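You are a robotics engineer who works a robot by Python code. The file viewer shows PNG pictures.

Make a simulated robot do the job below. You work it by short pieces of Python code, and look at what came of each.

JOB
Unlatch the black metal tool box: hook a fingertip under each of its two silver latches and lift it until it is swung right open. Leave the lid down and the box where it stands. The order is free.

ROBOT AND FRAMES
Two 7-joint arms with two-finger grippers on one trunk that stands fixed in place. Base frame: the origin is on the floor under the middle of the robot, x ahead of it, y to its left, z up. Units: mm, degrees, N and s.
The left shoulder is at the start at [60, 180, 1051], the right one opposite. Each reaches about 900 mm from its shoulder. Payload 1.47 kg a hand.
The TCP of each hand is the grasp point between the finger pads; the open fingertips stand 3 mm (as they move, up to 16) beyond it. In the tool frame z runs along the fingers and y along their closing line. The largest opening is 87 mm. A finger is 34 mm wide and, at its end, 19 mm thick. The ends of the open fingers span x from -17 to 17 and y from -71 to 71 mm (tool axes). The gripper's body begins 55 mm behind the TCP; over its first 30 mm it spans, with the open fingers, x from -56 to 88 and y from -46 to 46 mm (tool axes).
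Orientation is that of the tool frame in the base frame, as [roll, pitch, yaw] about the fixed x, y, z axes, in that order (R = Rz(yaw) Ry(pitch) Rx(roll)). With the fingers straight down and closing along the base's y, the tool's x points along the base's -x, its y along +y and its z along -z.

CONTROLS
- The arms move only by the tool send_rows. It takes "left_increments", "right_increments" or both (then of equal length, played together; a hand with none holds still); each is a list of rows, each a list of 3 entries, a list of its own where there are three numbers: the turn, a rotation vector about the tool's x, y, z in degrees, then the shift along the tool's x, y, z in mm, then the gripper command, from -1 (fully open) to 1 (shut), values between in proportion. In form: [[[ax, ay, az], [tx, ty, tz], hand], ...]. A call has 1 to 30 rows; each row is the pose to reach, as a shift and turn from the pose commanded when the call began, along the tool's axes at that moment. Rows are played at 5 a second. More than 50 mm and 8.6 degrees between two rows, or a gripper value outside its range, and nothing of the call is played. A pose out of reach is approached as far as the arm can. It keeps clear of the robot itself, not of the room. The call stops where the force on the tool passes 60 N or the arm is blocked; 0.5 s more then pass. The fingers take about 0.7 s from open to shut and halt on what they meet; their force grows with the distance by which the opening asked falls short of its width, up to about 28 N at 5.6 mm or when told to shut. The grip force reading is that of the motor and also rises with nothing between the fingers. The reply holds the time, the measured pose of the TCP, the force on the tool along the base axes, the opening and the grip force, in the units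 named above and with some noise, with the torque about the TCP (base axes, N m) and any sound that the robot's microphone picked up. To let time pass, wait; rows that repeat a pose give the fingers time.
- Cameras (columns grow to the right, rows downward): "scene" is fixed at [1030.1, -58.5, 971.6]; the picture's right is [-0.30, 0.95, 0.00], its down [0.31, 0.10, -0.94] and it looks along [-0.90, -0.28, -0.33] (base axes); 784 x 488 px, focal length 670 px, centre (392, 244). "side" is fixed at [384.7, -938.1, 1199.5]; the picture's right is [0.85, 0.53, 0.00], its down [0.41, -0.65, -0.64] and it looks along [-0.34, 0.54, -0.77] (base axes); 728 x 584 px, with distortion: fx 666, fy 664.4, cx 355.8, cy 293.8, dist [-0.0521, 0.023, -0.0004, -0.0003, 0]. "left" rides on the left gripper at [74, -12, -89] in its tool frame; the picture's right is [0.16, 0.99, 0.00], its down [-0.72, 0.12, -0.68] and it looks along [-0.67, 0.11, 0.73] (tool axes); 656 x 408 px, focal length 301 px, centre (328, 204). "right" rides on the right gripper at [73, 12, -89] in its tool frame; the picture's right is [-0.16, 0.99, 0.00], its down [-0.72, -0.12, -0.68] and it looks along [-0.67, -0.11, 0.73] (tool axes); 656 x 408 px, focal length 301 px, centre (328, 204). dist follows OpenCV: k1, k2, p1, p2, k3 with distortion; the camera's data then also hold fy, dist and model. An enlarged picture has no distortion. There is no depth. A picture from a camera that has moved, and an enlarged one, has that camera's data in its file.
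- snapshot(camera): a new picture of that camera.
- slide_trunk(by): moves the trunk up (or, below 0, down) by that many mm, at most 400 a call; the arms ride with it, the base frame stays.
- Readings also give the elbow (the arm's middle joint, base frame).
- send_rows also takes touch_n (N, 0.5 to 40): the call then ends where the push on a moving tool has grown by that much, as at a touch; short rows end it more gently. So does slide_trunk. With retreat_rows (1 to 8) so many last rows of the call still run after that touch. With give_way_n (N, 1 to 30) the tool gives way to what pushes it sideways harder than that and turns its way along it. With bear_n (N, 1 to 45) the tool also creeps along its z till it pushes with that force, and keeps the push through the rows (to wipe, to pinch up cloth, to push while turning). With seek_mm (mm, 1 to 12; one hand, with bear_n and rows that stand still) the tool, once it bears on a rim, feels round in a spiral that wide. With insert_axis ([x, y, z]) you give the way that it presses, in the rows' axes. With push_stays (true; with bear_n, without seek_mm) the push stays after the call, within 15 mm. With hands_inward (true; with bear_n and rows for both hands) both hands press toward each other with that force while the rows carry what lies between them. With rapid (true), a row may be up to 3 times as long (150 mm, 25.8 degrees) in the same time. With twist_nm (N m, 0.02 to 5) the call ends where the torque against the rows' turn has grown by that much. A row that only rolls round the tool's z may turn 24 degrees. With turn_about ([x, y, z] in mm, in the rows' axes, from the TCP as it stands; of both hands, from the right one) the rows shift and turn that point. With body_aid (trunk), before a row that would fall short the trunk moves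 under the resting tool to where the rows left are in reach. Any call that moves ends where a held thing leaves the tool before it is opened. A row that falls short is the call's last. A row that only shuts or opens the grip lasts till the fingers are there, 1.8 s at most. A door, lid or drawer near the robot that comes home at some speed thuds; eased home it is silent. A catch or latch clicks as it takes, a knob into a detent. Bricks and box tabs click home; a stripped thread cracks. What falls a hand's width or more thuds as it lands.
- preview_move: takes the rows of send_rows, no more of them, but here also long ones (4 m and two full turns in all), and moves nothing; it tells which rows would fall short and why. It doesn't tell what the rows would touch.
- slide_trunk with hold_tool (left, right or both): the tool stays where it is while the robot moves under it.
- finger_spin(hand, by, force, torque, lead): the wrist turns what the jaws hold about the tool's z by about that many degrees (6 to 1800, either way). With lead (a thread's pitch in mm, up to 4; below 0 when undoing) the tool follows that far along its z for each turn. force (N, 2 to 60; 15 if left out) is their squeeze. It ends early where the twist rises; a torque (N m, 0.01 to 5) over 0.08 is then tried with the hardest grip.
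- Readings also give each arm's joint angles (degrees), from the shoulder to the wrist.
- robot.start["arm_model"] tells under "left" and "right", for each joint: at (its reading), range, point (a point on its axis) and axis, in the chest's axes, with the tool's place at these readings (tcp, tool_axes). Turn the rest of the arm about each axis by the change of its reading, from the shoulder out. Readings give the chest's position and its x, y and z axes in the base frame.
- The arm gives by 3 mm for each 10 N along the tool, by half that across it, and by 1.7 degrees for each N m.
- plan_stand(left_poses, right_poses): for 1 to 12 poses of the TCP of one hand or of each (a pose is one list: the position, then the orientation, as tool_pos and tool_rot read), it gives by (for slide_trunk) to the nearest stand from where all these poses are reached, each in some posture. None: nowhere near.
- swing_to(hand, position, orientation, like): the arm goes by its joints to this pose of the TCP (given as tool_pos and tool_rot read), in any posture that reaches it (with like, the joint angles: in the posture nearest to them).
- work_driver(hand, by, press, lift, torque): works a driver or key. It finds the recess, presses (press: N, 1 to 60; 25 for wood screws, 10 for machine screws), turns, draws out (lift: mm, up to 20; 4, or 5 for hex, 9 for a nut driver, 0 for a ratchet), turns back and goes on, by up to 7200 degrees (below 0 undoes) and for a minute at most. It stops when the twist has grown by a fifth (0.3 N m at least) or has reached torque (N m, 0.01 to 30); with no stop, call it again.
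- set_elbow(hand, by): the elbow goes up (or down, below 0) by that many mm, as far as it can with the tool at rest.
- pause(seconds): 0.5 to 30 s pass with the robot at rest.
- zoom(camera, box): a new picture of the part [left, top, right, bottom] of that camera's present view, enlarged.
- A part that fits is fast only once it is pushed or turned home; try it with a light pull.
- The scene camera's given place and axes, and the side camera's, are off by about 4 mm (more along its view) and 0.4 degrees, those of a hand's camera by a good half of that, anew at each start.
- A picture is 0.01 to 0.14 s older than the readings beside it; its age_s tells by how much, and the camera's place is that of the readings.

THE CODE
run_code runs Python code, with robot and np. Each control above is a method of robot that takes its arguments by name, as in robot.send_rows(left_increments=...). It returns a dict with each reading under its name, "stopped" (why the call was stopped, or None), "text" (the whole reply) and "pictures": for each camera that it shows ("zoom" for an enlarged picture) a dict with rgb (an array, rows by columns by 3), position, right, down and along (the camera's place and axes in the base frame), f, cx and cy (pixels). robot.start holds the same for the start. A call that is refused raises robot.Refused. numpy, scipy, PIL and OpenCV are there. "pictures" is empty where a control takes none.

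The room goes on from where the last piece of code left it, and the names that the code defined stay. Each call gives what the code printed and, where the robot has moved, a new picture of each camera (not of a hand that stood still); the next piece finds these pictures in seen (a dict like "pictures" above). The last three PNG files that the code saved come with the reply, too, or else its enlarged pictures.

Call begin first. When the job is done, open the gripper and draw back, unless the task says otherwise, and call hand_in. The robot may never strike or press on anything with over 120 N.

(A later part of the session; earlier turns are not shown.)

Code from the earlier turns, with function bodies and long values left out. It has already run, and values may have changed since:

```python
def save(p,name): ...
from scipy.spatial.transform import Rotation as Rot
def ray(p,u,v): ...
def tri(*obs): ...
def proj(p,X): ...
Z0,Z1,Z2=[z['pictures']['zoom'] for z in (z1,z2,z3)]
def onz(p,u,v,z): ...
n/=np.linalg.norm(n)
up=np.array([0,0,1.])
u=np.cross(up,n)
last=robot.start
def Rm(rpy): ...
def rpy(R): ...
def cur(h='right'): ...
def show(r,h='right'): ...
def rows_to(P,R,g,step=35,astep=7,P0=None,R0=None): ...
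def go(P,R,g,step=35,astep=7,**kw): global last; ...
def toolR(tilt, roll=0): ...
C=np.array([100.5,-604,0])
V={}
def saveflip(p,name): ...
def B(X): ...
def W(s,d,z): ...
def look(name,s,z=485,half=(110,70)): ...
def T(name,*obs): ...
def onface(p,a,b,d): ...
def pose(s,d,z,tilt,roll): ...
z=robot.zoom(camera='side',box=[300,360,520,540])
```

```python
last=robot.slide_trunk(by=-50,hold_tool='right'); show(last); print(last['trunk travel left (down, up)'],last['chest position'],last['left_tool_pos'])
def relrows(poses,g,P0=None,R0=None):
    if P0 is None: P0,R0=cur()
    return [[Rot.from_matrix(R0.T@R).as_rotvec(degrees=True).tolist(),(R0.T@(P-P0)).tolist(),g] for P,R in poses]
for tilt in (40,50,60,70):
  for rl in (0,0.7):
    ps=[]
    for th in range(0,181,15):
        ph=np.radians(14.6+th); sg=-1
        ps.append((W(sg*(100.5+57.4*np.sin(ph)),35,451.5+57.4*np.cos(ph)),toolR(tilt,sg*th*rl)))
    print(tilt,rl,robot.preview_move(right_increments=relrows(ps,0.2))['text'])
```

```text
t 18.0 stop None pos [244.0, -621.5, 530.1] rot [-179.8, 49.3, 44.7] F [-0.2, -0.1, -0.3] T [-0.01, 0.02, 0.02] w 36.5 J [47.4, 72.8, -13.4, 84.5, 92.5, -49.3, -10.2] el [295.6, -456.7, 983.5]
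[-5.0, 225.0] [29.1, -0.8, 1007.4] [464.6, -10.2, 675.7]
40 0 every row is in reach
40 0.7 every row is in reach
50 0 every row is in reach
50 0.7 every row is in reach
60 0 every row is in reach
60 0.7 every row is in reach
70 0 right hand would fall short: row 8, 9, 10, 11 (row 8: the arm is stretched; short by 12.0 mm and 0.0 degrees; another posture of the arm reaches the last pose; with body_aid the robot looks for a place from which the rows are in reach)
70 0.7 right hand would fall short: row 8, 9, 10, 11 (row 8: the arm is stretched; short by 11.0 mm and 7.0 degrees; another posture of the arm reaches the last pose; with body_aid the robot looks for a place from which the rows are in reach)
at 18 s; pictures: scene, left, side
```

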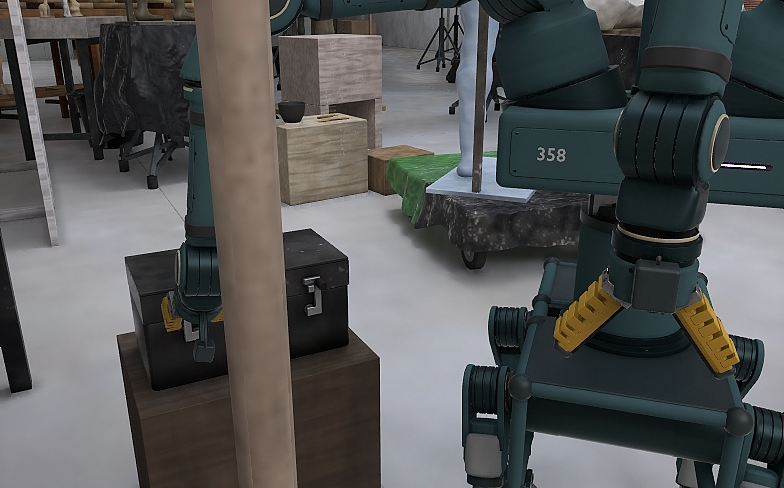

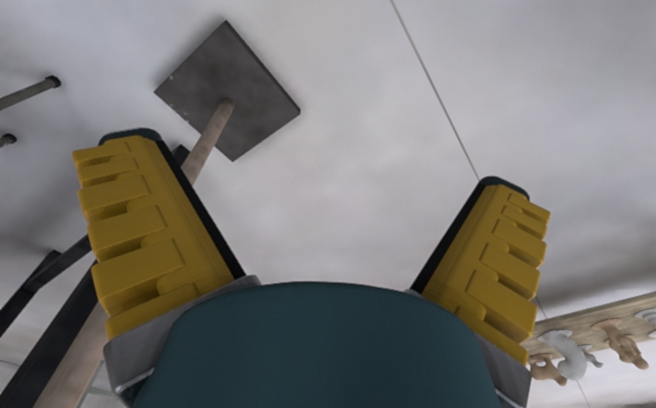

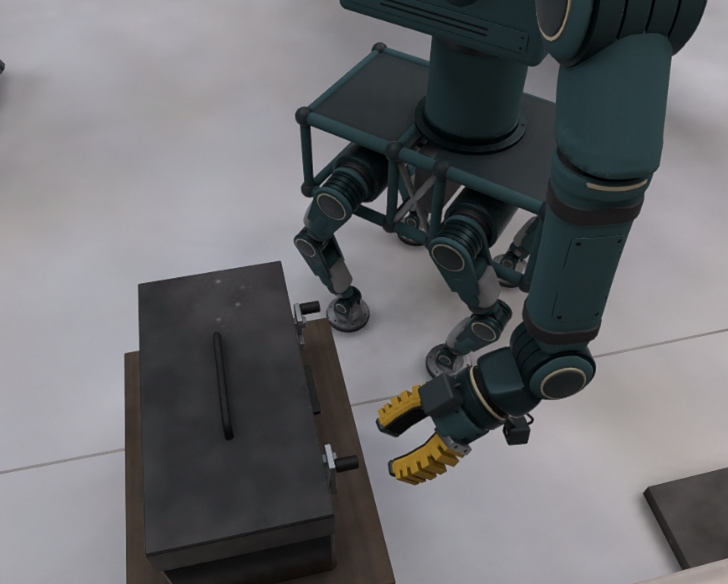

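```python
go(W(-118,70,512),toolR(75,-12),0.2,step=15,astep=4)
robot.pause(seconds=0.5)
V['f1']=robot.zoom(camera='right',box=[220,80,440,220])['pictures']['zoom']; save(V['f1'],'f1.png')
V['f1s']=robot.zoom(camera='side',box=[300,390,460,520])['pictures']['zoom']; save(V['f1s'],'f1s.png')
```

```text
t 20.1 stop None pos [234.2, -639.5, 512.1] rot [-142.2, 71.4, 84.2] F [-0.5, 1.3, -0.5] T [0.0, 0.0, 0.04] w 36.5 J [45.3, 90.3, -19.3, 63.9, 97.0, -71.7, -24.3] el [305.5, -417.5, 880.9]
at 21 s; pictures: scene, right, side, f1.png, f1s.png
```

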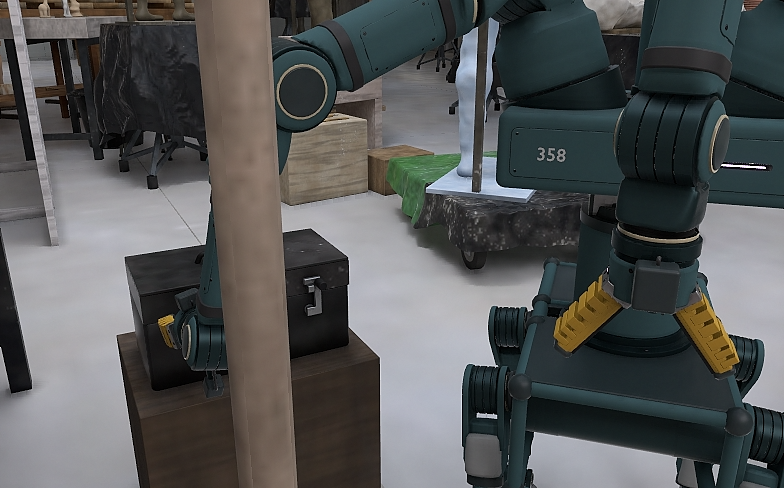

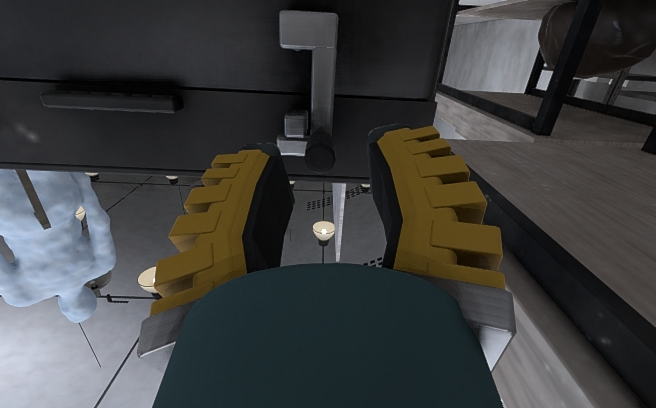

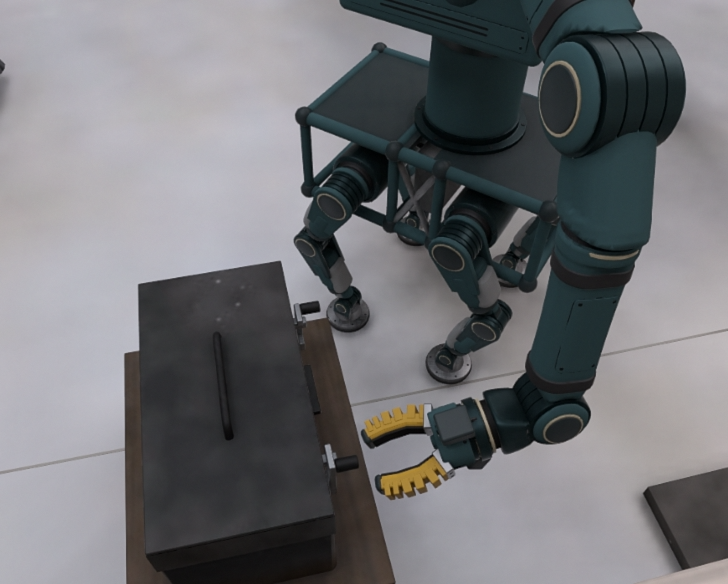

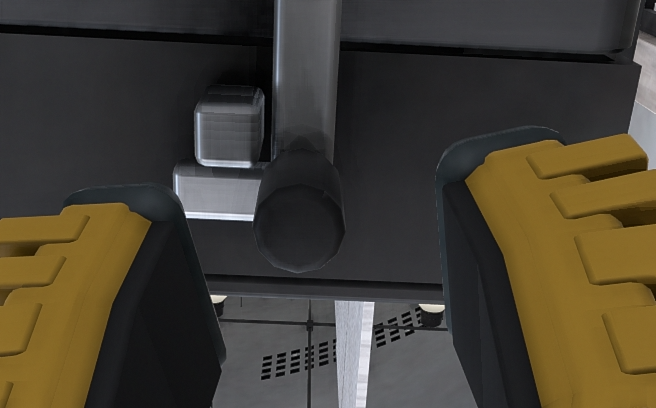

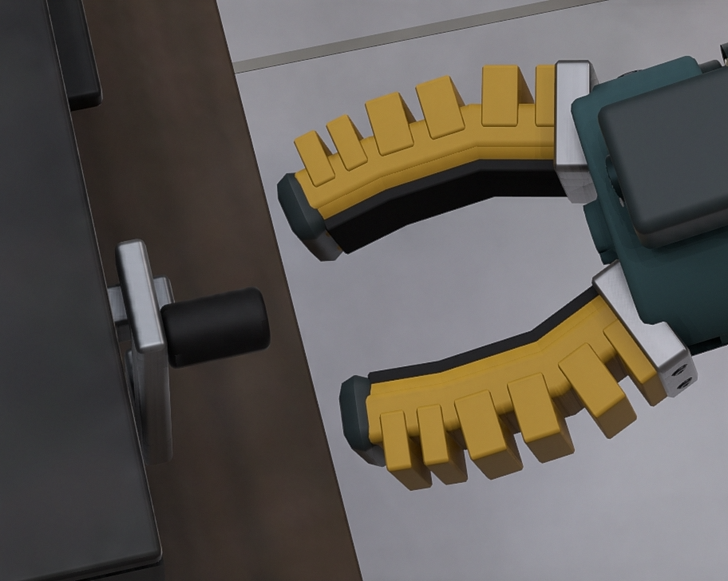

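```python
P,R=cur()
def intool(p,a,b,x):
    o,d=ray(p,a,b); o=R.T@(o-P); d=R.T@d; return o+d*(x-o[0])/d[0]
for a,b,x in [(176,195,15),(226,360,-15),(437,165,15),(446,330,-15),(120,185,17),(510,128,17)]:
    print(intool(V['f1'],a,b,x))
T('knob end',('A2',387,269),('A4',345,232),('A1z',379,196),('f1',298,228))
kn=W(-114.9,32,507)
print('knob in tool',R.T@(kn-P))
print('knob side pred',proj(V['f1s'],kn),'obs 268,317')
for y in (-25,25):
    for x in (-17,17):
        print(x,y,[proj(V['f1s'],P+R@np.array([x,y,z])) for z in (3,10,16)])
```

```text
[ 15.   -18.59  11.68]
[-15.   -18.62  10.99]
[15.   16.48 10.38]
[-15.    16.02  12.17]
[ 17.   -26.02  12.83]
[17.   26.37 13.72]
knob end [-115.16   38.02  509.9 ] [0.9 1.7 0.9 1.2]
knob in tool [-3.76 -5.28 38.47]
knob side pred [229.21 337.09] obs 268,317
-17 -25 [array([331.09, 207.5 ]), array([304.77, 216.23]), array([282.23, 223.69])]
17 -25 [array([353.65, 236.68]), array([328.35, 245.04]), array([306.69, 252.2 ])]
-17 25 [array([387.98, 402.1 ]), array([360.79, 410.99]), array([337.5, 418.6])]
17 25 [array([408.93, 424.27]), array([382.82, 432.79]), array([360.47, 440.09])]
at 21 s; pictures: none, as the robot has not moved
```

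```python
from scipy.optimize import least_squares
V['f1full']=seen['right']; V['Z0']=Z0; V['Z1']=Z1; V['Z2']=Z2
OBS={
'Abo':[('A2',385,36),('A3',365,39),('A4',398,74),('f1full',337.5,13)],
'Abi':[('A2',263,53),('A3',236,57),('A4',296,90),('f1full',279.5,11)],
'Acr':[('A2',342,99),('A3',326,103),('A4',358,122),('f1full',314,47)],
'Atl':[('A2',273,313),('A3',263,320),('A4',277,297),('f1',175,170)],
'Atu':[('A2',276,356),('A3',270,364),('A4',280,334),('f1',184,217)],
'Akn':[('A2',387,269),('A4',345,232),('A1z',379,196),('f1',298,228)],
'Bbo':[('B1',300,90),('A1',30,136),('mid',191,115)],
'Bbi':[('B1',341,84),('A1',65,131),('mid',222,111)],
'Btl':[('B1',357,173),('A1',60,213),('mid',230,184)],
}
def corr(p,q):
    A=np.column_stack([p['right'],p['down'],p['along']])
    A2=A@Rot.from_rotvec(q[3:6],degrees=True).as_matrix()
    o=dict(p); o['position']=p['position']+A@q[:3]; o['right'],o['down'],o['along']=A2.T; return o
keys=list(OBS); views=sorted({o[0] for k in keys for o in OBS[k]})
X0=np.concatenate([tri(*[(V[k],a,b) for k,a,b in OBS[n_]])[0] for n_ in keys])
def res(x):
    q=x[:6]; r=list(q[:3]/np.array([2,2,3]))+list(q[3:6]/0.25)
    dv=x[6+3*len(keys):].reshape(-1,6)
    r+=list((dv/np.array([.3,.3,.3,.1,.1,.1])).ravel())
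    for i,k in enumerate(keys):
        X=x[6+3*i:9+3*i]
        for v,a,b in OBS[k]:
            p=corr(V[v],q+dv[views.index(v)]); r+=list((proj(p,X)-[a,b])/(p['f']/301.3)/0.8)
    return np.array(r)
sol=least_squares(res,np.concatenate([np.zeros(6),X0,np.zeros(6*len(views))]))
qcam=sol.x[:6]; print(qcam,sol.cost)
for i,k in enumerate(keys): print(k,B(sol.x[6+3*i:9+3*i]))
```

```text
[ 0.78 -0.31 -6.4  -0.01 -0.24 -0.15] 17.709891545388263
Abo [-120.94   12.81  445.76]
Abi [-93.48  13.72 446.2 ]
Acr [-110.17   14.34  460.55]
Atl [-90.45  13.43 506.83]
Atu [-90.98  12.74 516.25]
Akn [-115.09   38.68  508.74]
Bbo [116.97  16.29 447.34]
Bbi [ 90.55  14.97 447.01]
Btl [ 87.22  14.86 507.27]
at 21 s; pictures: none, as the robot has not moved
```

```python
L={'A':dict(sg=-1,ps=-100.5,pz=453.2,r=57.4,ph0=14.7,dh=13.5),'B':dict(sg=1,ps=97.5,pz=454.0,r=57.4,ph0=14.7,dh=15.0)}
def arcpose(k,th,gap=0,tilt=None,clear=None,dr=0):
    l=L[k];sg=l['sg'];ph=np.radians(l['ph0']+th)
    if tilt is None: tilt=np.interp(th,[0,30,90],[75,75,62]) if k=='A' else 75
    if clear is None: clear=np.interp(th,[0,20,40],[8,8,5])
    rad=sg*u*np.sin(ph)+up*np.cos(ph); tan=sg*u*np.cos(ph)-up*np.sin(ph)
    R=toolR(tilt,sg*np.interp(l['ph0']+th,[-30,100,200],[-30,100,150]))
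    Hk=np.array([0,sg*17.5,11])
    K=W(l['ps'],0,l['pz'])+rad*(l['r']+dr)
    P=K-tan*(8+gap)-R@Hk
    corners=[R@np.array([x,y,z]) for x in (-17,17) for y,z in ((-18,14),(18,14),(-32,16),(32,16))]
    dmin=min(c@n for c in corners)
    P=P+n*(l['dh']+clear-dmin-(P-C)@n)
    return P,R
def play(poses,g=0.2,**kw):
    global last
    last=robot.send_rows(right_increments=relrows(poses,g),**kw); show(last); print('box coords',B(last['right_tool_pos'])); 
    t=last['text']
    for line in t.split('\n'):
        if 'sound' in line or 'click' in line or 'heard' in line or 'short' in line: print(line)
    return last
def pics(tag,sidebox=[290,400,430,540]):
    V[tag]=robot.zoom(camera='right',box=[170,0,490,220])['pictures']['zoom']; save(V[tag],tag+'.png')
    V[tag+'s']=robot.zoom(camera='side',box=sidebox)['pictures']['zoom']; save(V[tag+'s'],tag+'s.png')
P,R=arcpose('A',0,gap=7); print(B(P))
go(P+n*25,R,0.2,step=10,astep=3)
go(P,R,0.2,step=4,touch_n=3)
pics('a0')
```

```text
[-117.48   43.31  511.09]
t 21.2 stop None pos [232.6, -640.5, 509.8] rot [-135.5, 68.8, 90.7] F [-0.4, -0.4, -0.8] T [0.02, 0.0, 0.0] w 36.5 J [45.8, 90.3, -18.9, 63.5, 97.2, -71.6, -28.1] el [305.6, -419.8, 880.1]
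t 22.9 stop None pos [212.9, -656.2, 511.8] rot [-137.3, 69.0, 89.1] F [-0.5, 0.1, 0.2] T [-0.02, 0.0, -0.01] w 36.5 J [47.6, 89.4, -20.1, 64.2, 95.7, -69.4, -27.1] el [299.0, -429.9, 883.7]
at 23 s; pictures: scene, right, side, a0.png, a0s.png
```

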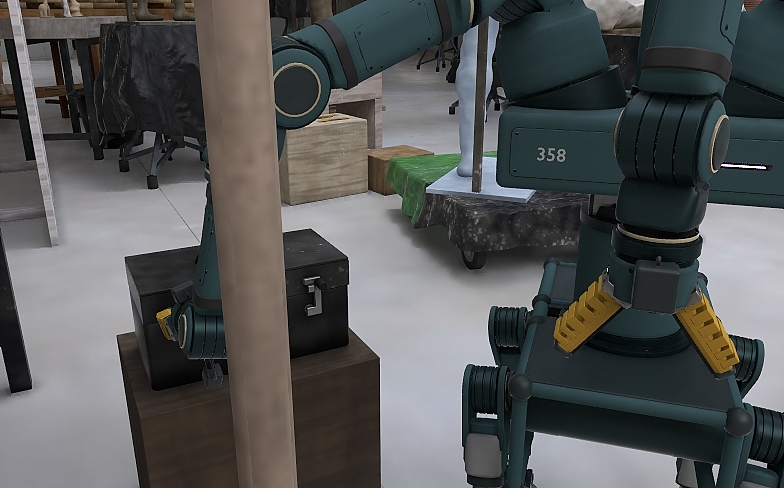

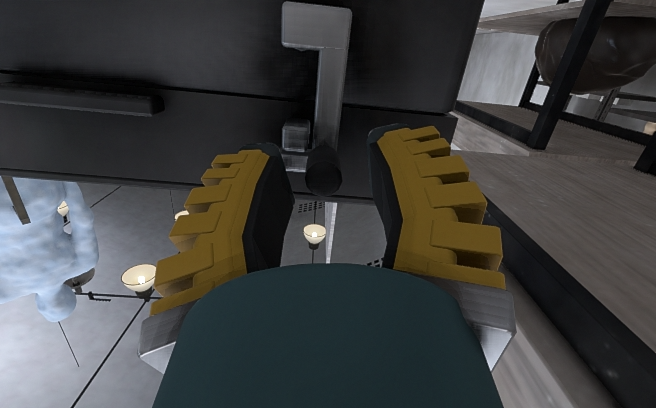

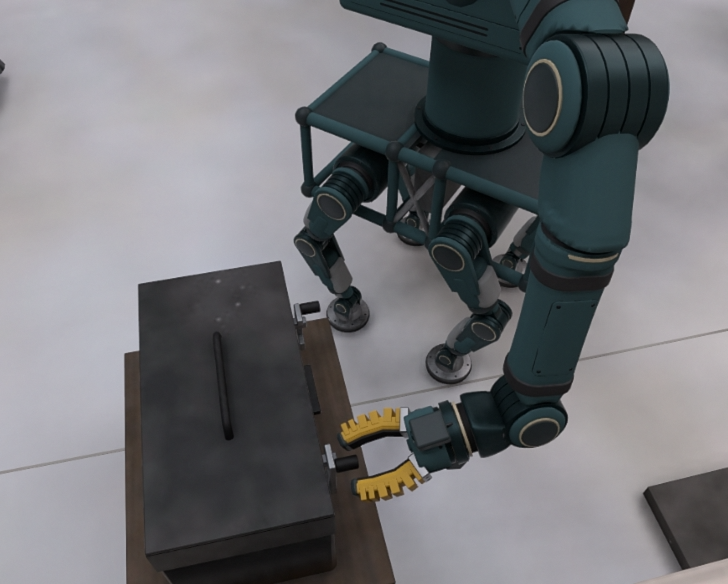

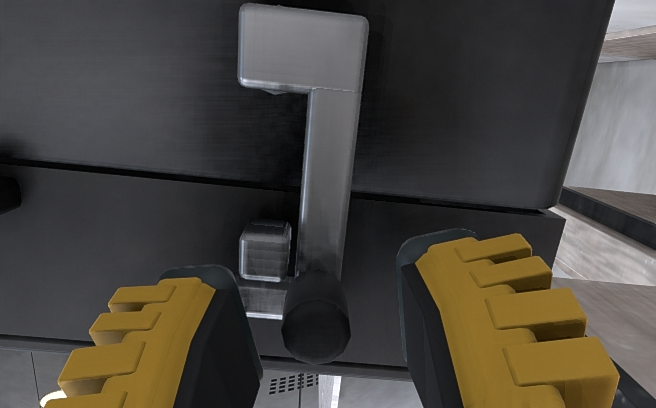

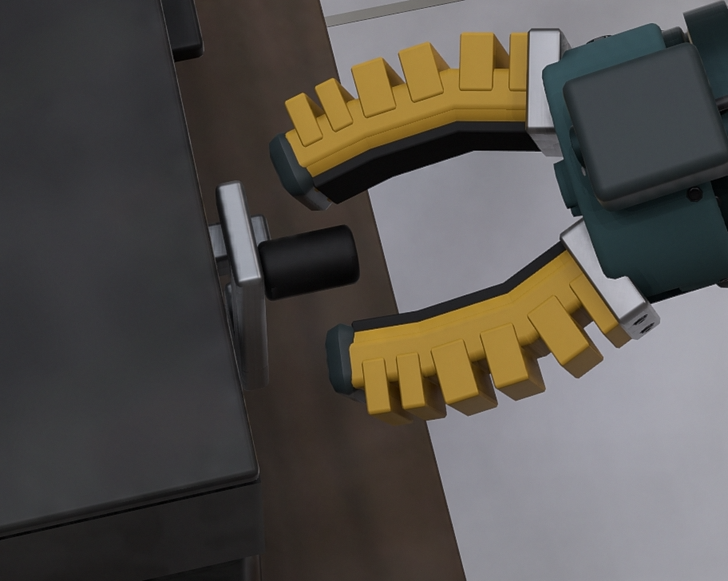

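```python
ps=[arcpose('A',0,gap=g_) for g_ in (4,1)]+[arcpose('A',th) for th in np.arange(2.5,25.1,2.5)]
play(ps,touch_n=8)
print(last['text'])
pics('a1')
```

```text
t 25.7 stop None pos [234.7, -675.7, 495.3] rot [-112.1, 48.1, 117.5] F [-0.1, 0.7, 1.1] T [-0.03, 0.02, 0.03] w 36.5 J [50.4, 95.0, -18.2, 50.1, 96.5, -72.0, -60.4] el [281.2, -424.7, 845.2]
box coords [-145.21   45.43  495.3 ]
t: 25.7
left_tool_pos: [464.6, -10.3, 675.5]
left_tool_rot: [180.0, 0.0, -180.0]
left_wrist_force: [0.6, 0.2, -0.2]
left_torque: [-0.03, 0.02, 0.02]
left_grip_width: 86.9
left_finger_force: 0.1
left_joint angles: [-35.9, 66.0, -21.1, 109.1, 4.2, 15.4, 21.3]
left_elbow: [348.5, 39.2, 1183.3]
right_tool_pos: [234.7, -675.7, 495.3]
right_tool_rot: [-112.1, 48.1, 117.5]
right_wrist_force: [-0.1, 0.7, 1.1]
right_torque: [-0.03, 0.02, 0.03]
right_grip_width: 36.5
right_finger_force: 4.7
right_joint angles: [50.4, 95.0, -18.2, 50.1, 96.5, -72.0, -60.4]
right_elbow: [281.2, -424.7, 845.2]
right joints allow a turn about the tool's z of: [230.0, -110.0]
trunk travel left (down, up): [-5.0, 225.0]
chest position: [29.1, -0.8, 1007.4]
chest axes: [[1.0, 0.0, 0.0], [0.0, 1.0, 0.0], [0.0, 0.0, 1.0]]
at 26 s; pictures: scene, right, side, a1.png, a1s.png
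```

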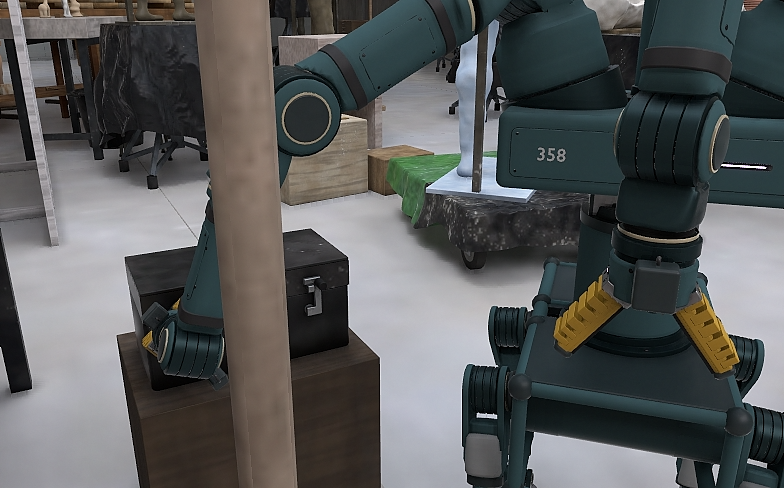

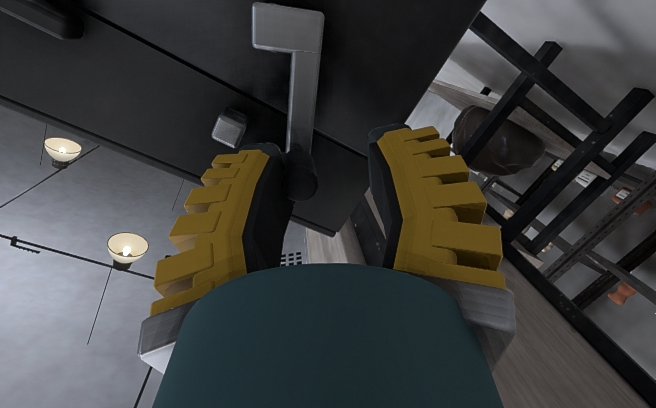

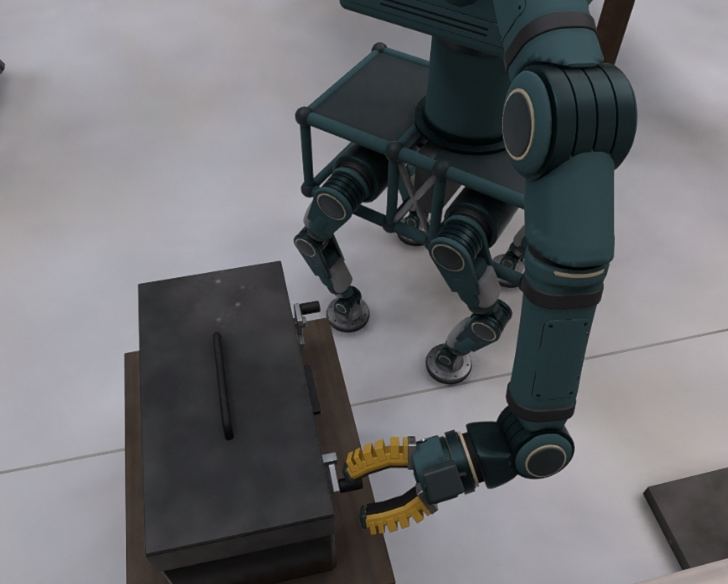

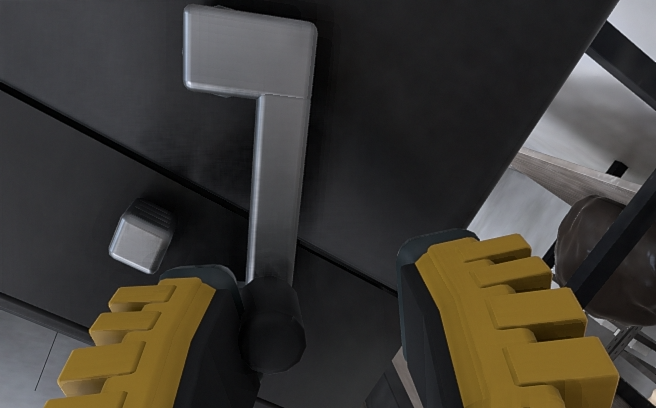

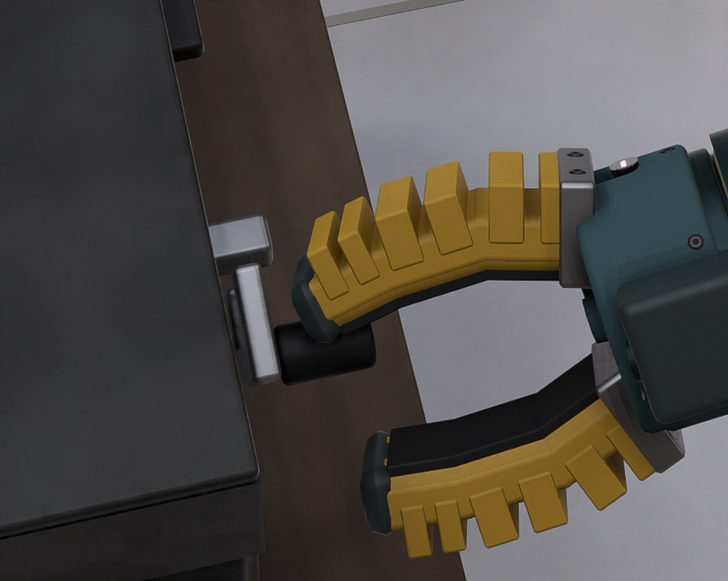

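```python
print(robot.preview_move(right_increments=relrows([arcpose('A',th) for th in np.arange(30,131,5)],0.2))['text'])
play([arcpose('A',th) for th in np.arange(27.5,75.1,2.5)],touch_n=4)
pics('a2',[290,420,430,560])
```

```text
every row is in reach
t 30.1 stop None pos [244.6, -683.7, 450.3] rot [-115.1, 0.5, 134.4] F [-0.4, 0.1, 0.9] T [0.01, 0.02, 0.0] w 36.5 J [54.9, 99.0, -12.4, 39.7, 95.9, -65.1, -117.3] el [255.5, -423.3, 817.1]
box coords [-157.86   46.88  450.3 ]
at 30 s; pictures: scene, right, side, a2.png, a2s.png
```

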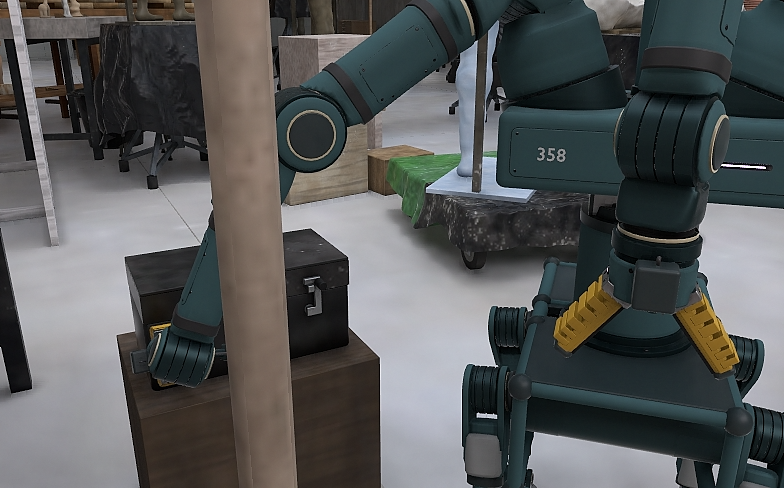

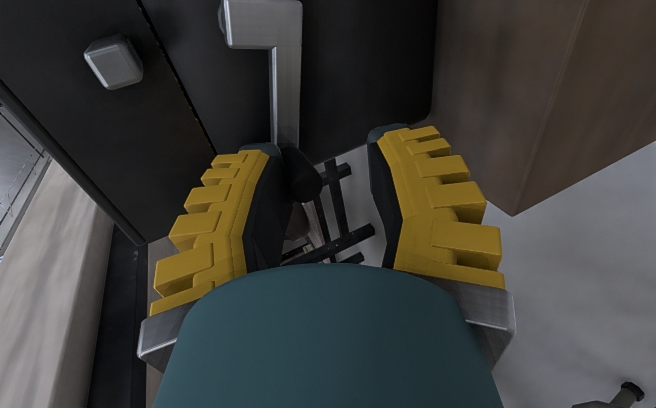

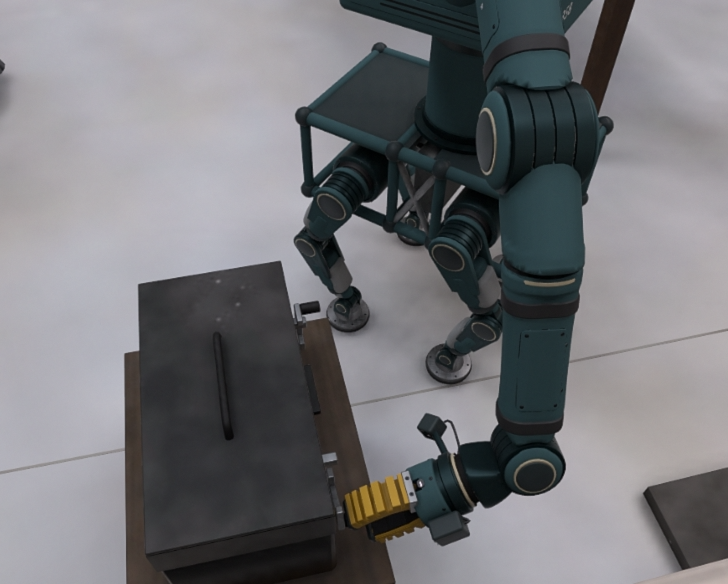

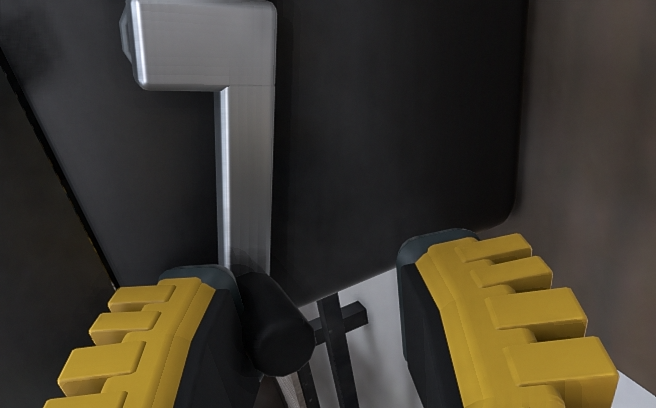

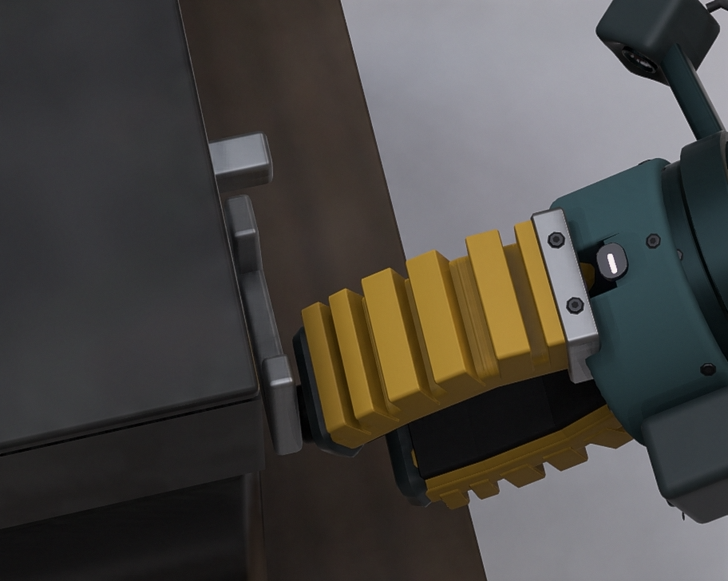

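```python
play([arcpose('A',th) for th in np.arange(77,111,2)],touch_n=3)
pics('a3',[290,420,430,560])
```

```text
t 32.7 stop stopped in row 10 (right hand): the force on the tool changed by as much as was asked; the commanded pose now lies on the row's line, as far along as the tool got pos [242.4, -680.6, 435.5] rot [-118.4, -12.2, 141.2] F [-0.8, -0.6, 1.3] T [-0.02, 0.04, 0.0] w 36.7 J [56.0, 100.0, -10.9, 38.5, 95.5, -63.1, -132.1] el [251.0, -425.4, 810.5]
box coords [-154.11   47.48  435.5 ]
at 33 s; pictures: scene, right, side, a3.png, a3s.png
```

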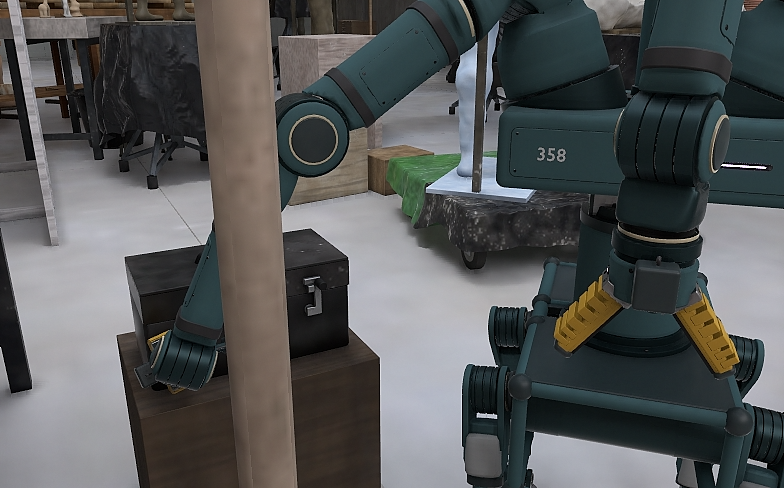

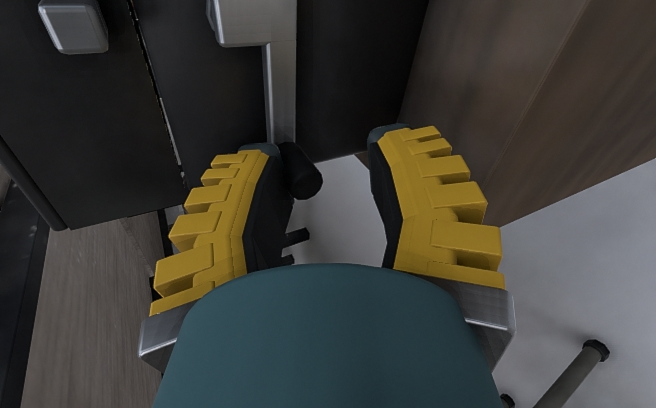

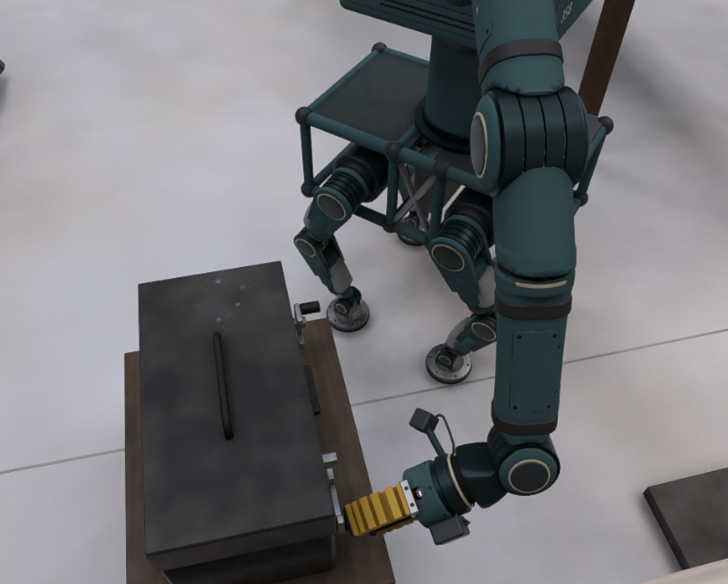

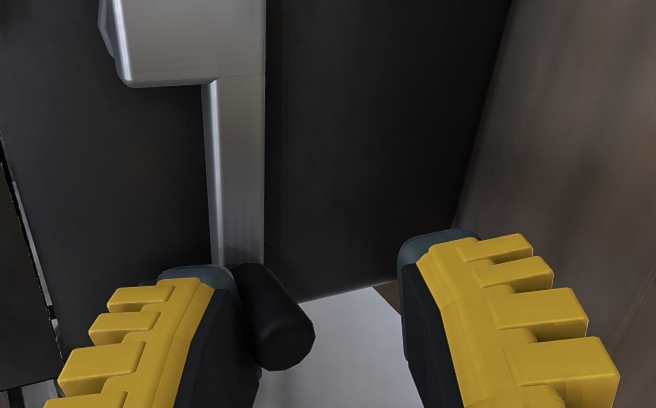

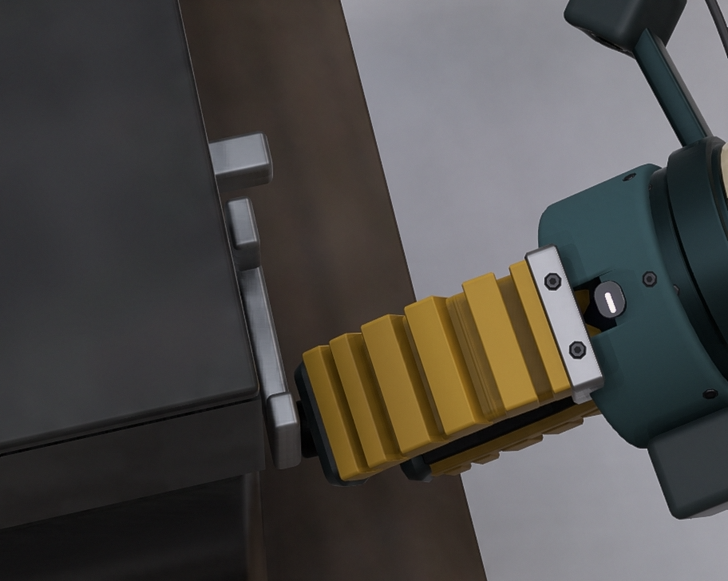

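```python
play([arcpose('A',th) for th in np.arange(91,99,1)],touch_n=4)
r=robot.pause(seconds=0.6); show(r); last=r
P,R=arcpose('A',89,gap=7)
go(P,R,0.2,step=3)
go(P+n*45,R,0.2,step=8,touch_n=4)
pics('a4',[290,420,430,560])
```

```text
t 34.0 stop stopped in row 4 (right hand): the force on the tool changed by as much as was asked; the commanded pose now lies on the row's line, as far along as the tool got pos [243.6, -679.7, 434.8] rot [-118.6, -12.0, 140.9] F [-1.0, -0.4, 3.0] T [-0.05, 0.02, -0.02] w 36.7 J [56.0, 99.8, -10.6, 38.6, 95.8, -63.2, -132.1] el [252.5, -421.1, 812.4]
box coords [-154.3    48.97  434.8 ]
t 34.6 stop None pos [243.5, -679.5, 434.7] rot [-118.9, -12.4, 141.4] F [-1.2, -0.2, 4.2] T [-0.06, 0.01, -0.03] w 36.7 J [55.9, 99.7, -10.7, 39.1, 95.5, -62.9, -132.3] el [251.8, -423.8, 815.8]
t 35.8 stop None pos [245.7, -681.2, 444.2] rot [-118.2, -10.4, 139.8] F [-0.1, -0.2, -0.8] T [0.0, 0.01, 0.01] w 36.5 J [55.4, 98.2, -10.7, 40.9, 95.7, -63.6, -129.6] el [255.3, -429.3, 821.9]
t 37.9 stop None pos [275.4, -648.4, 443.2] rot [-118.1, -10.3, 140.4] F [0.1, -0.5, 0.4] T [-0.02, 0.02, 0.02] w 36.5 J [51.7, 98.1, -9.4, 43.6, 96.1, -66.3, -127.1] el [276.2, -415.0, 825.7]
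at 38 s; pictures: scene, right, side, a4.png, a4s.png
```

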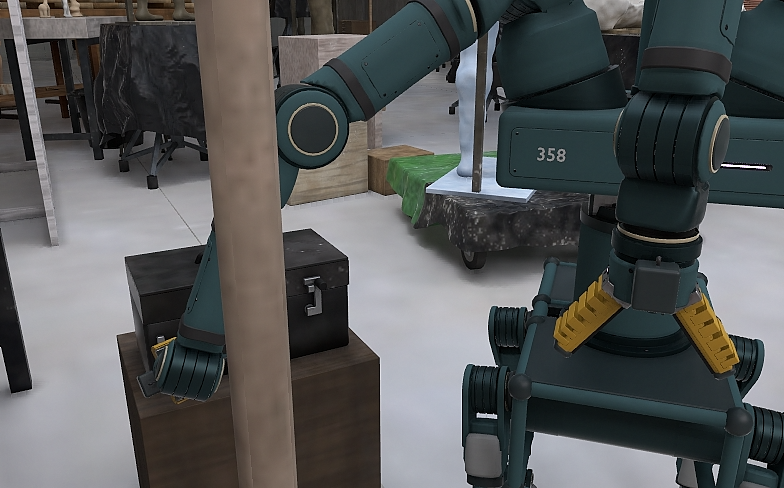

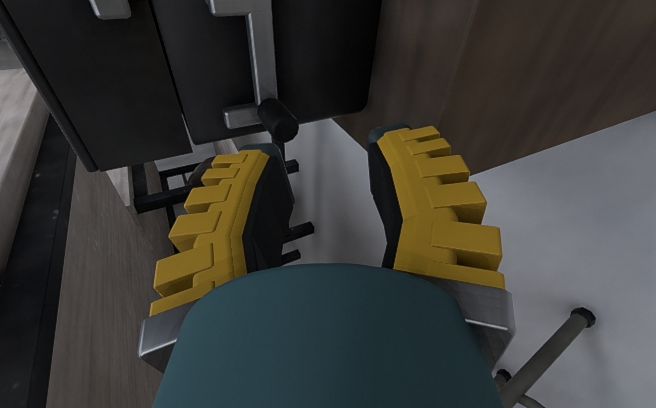

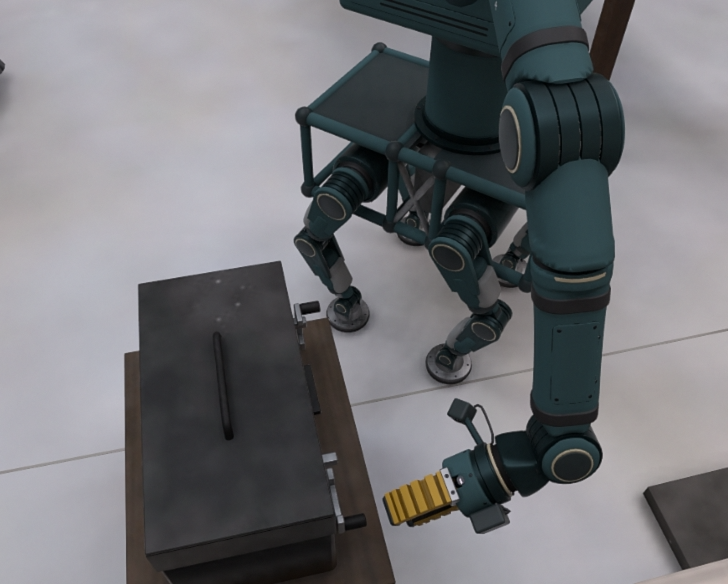

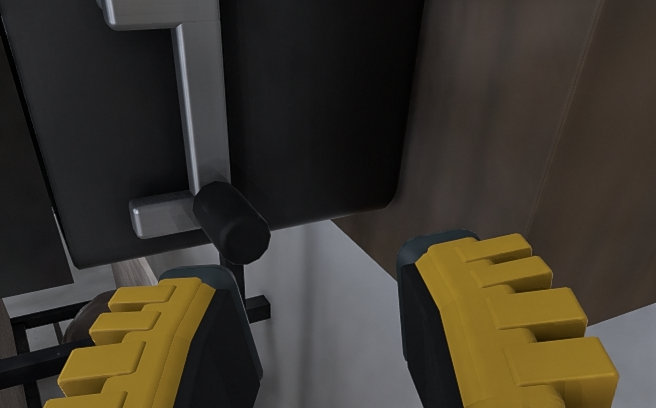

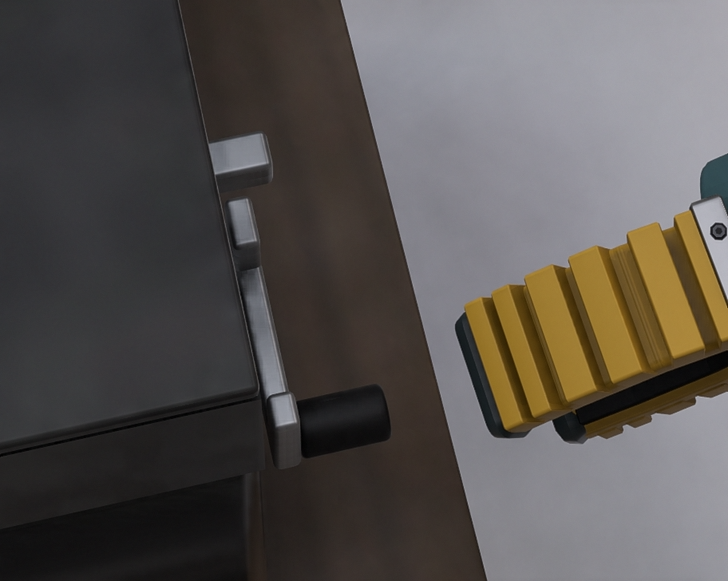

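```python
go(W(-90,100,520),toolR(60,-10),0.2,step=20,astep=6)
P,R=arcpose('B',0,gap=7,tilt=70); print(B(P))
print(robot.preview_move(right_increments=relrows([(W(112,95,515),R),(P,R)]+[arcpose('B',th,tilt=70) for th in np.arange(5,100,10)],0.2))['text'])
go(W(112,95,515),R,0.2,step=20,astep=4)
go(P+n*25,R,0.2,step=8,touch_n=4)
robot.pause(seconds=0.5)
pics('b0',[260,250,400,390])
```

```text
t 41.5 stop None pos [236.7, -601.1, 521.9] rot [-163.3, 58.2, 63.9] F [0.1, -0.5, 0.3] T [0.04, 0.0, 0.0] w 36.5 J [44.5, 78.8, -14.5, 82.7, 92.6, -59.4, -15.1] el [315.1, -438.4, 950.9]
[114.48  46.44 512.92]
every row is in reach
t 44.2 stop None pos [89.3, -454.6, 514.0] rot [144.8, 65.6, 6.6] F [0.3, 0.6, -0.3] T [-0.01, 0.01, 0.01] w 36.5 J [39.9, 90.1, -18.6, 106.3, 85.6, -66.3, 46.0] el [332.2, -393.9, 890.8]
t 45.5 stop None pos [71.1, -471.8, 512.8] rot [145.1, 65.0, 6.7] F [-0.1, -0.9, 0.1] T [0.02, 0.01, 0.04] w 36.5 J [42.4, 89.5, -20.5, 106.5, 82.0, -65.0, 46.9] el [317.7, -410.6, 889.6]
at 46 s; pictures: scene, right, side, b0.png, b0s.png
```

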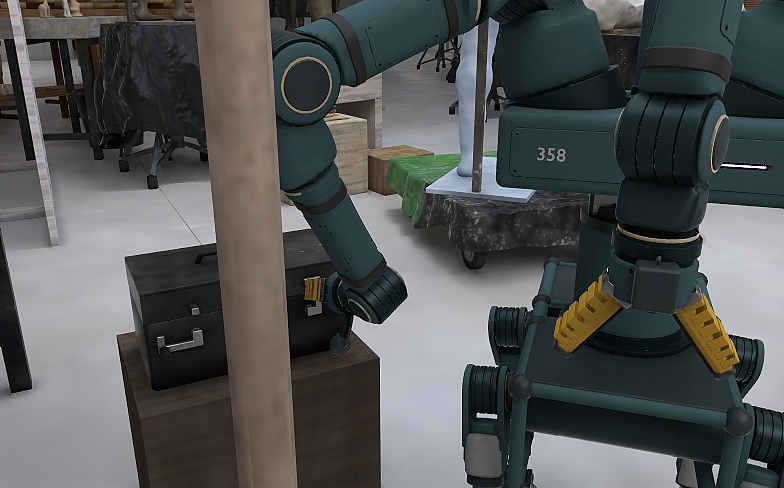

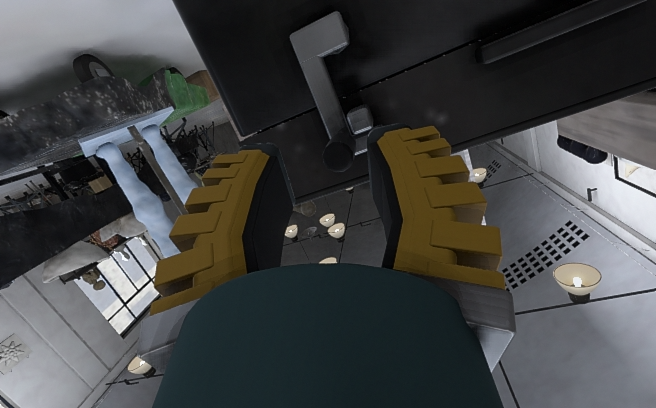

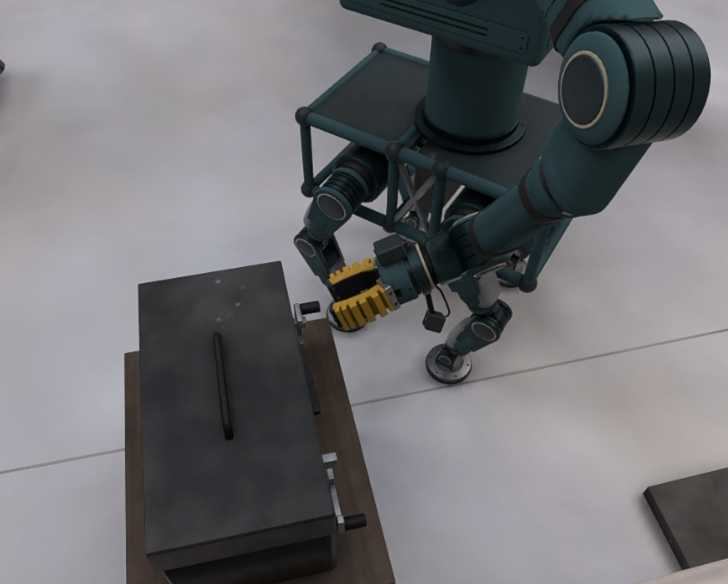

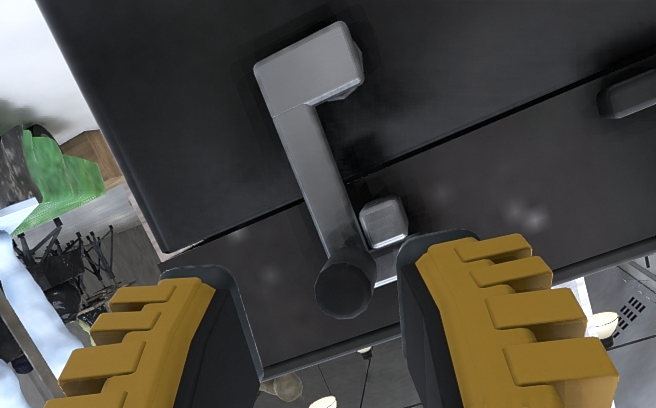

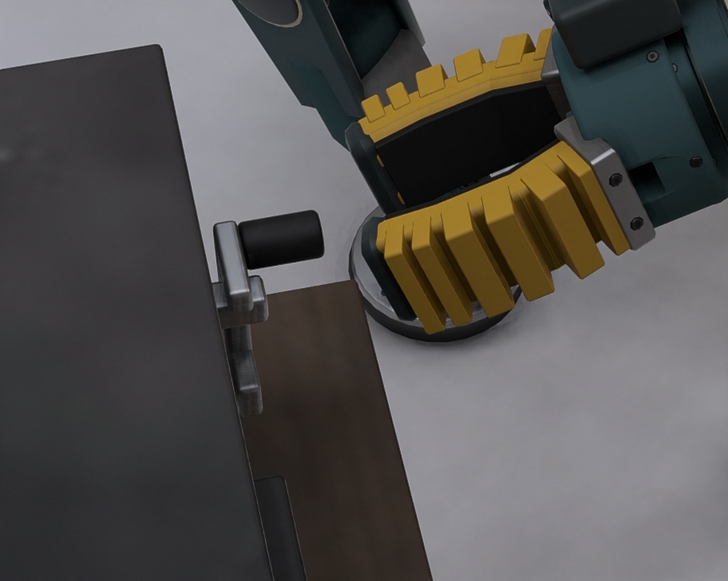

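```python
X,e=tri((corr(V['b0'],qcam),342,291),(corr(V['B1z'],qcam),273,210)); print('knob B',B(X),e)
o,d=ray(corr(V['b0'],qcam),342,291); print(B(o+d*((40-(o-C)@n)/(d@n))))
P,R=arcpose('B',0,gap=7,tilt=70,clear=6.5)
go(P,R,0.2,step=4,touch_n=3)
pics('b1',[260,250,400,390])
```

```text
knob B [112.79  37.42 508.23] [0.09737405889456555, 0.09737405889455959]
[112.34  40.   507.68]
t 47.9 stop None pos [52.9, -492.3, 513.2] rot [144.9, 65.4, 7.0] F [-1.0, 0.0, 0.0] T [0.02, -0.01, -0.01] w 36.5 J [44.3, 89.6, -23.1, 105.8, 79.3, -63.6, 47.2] el [313.0, -416.5, 883.1]
at 48 s; pictures: scene, right, side, b1.png, b1s.png
```

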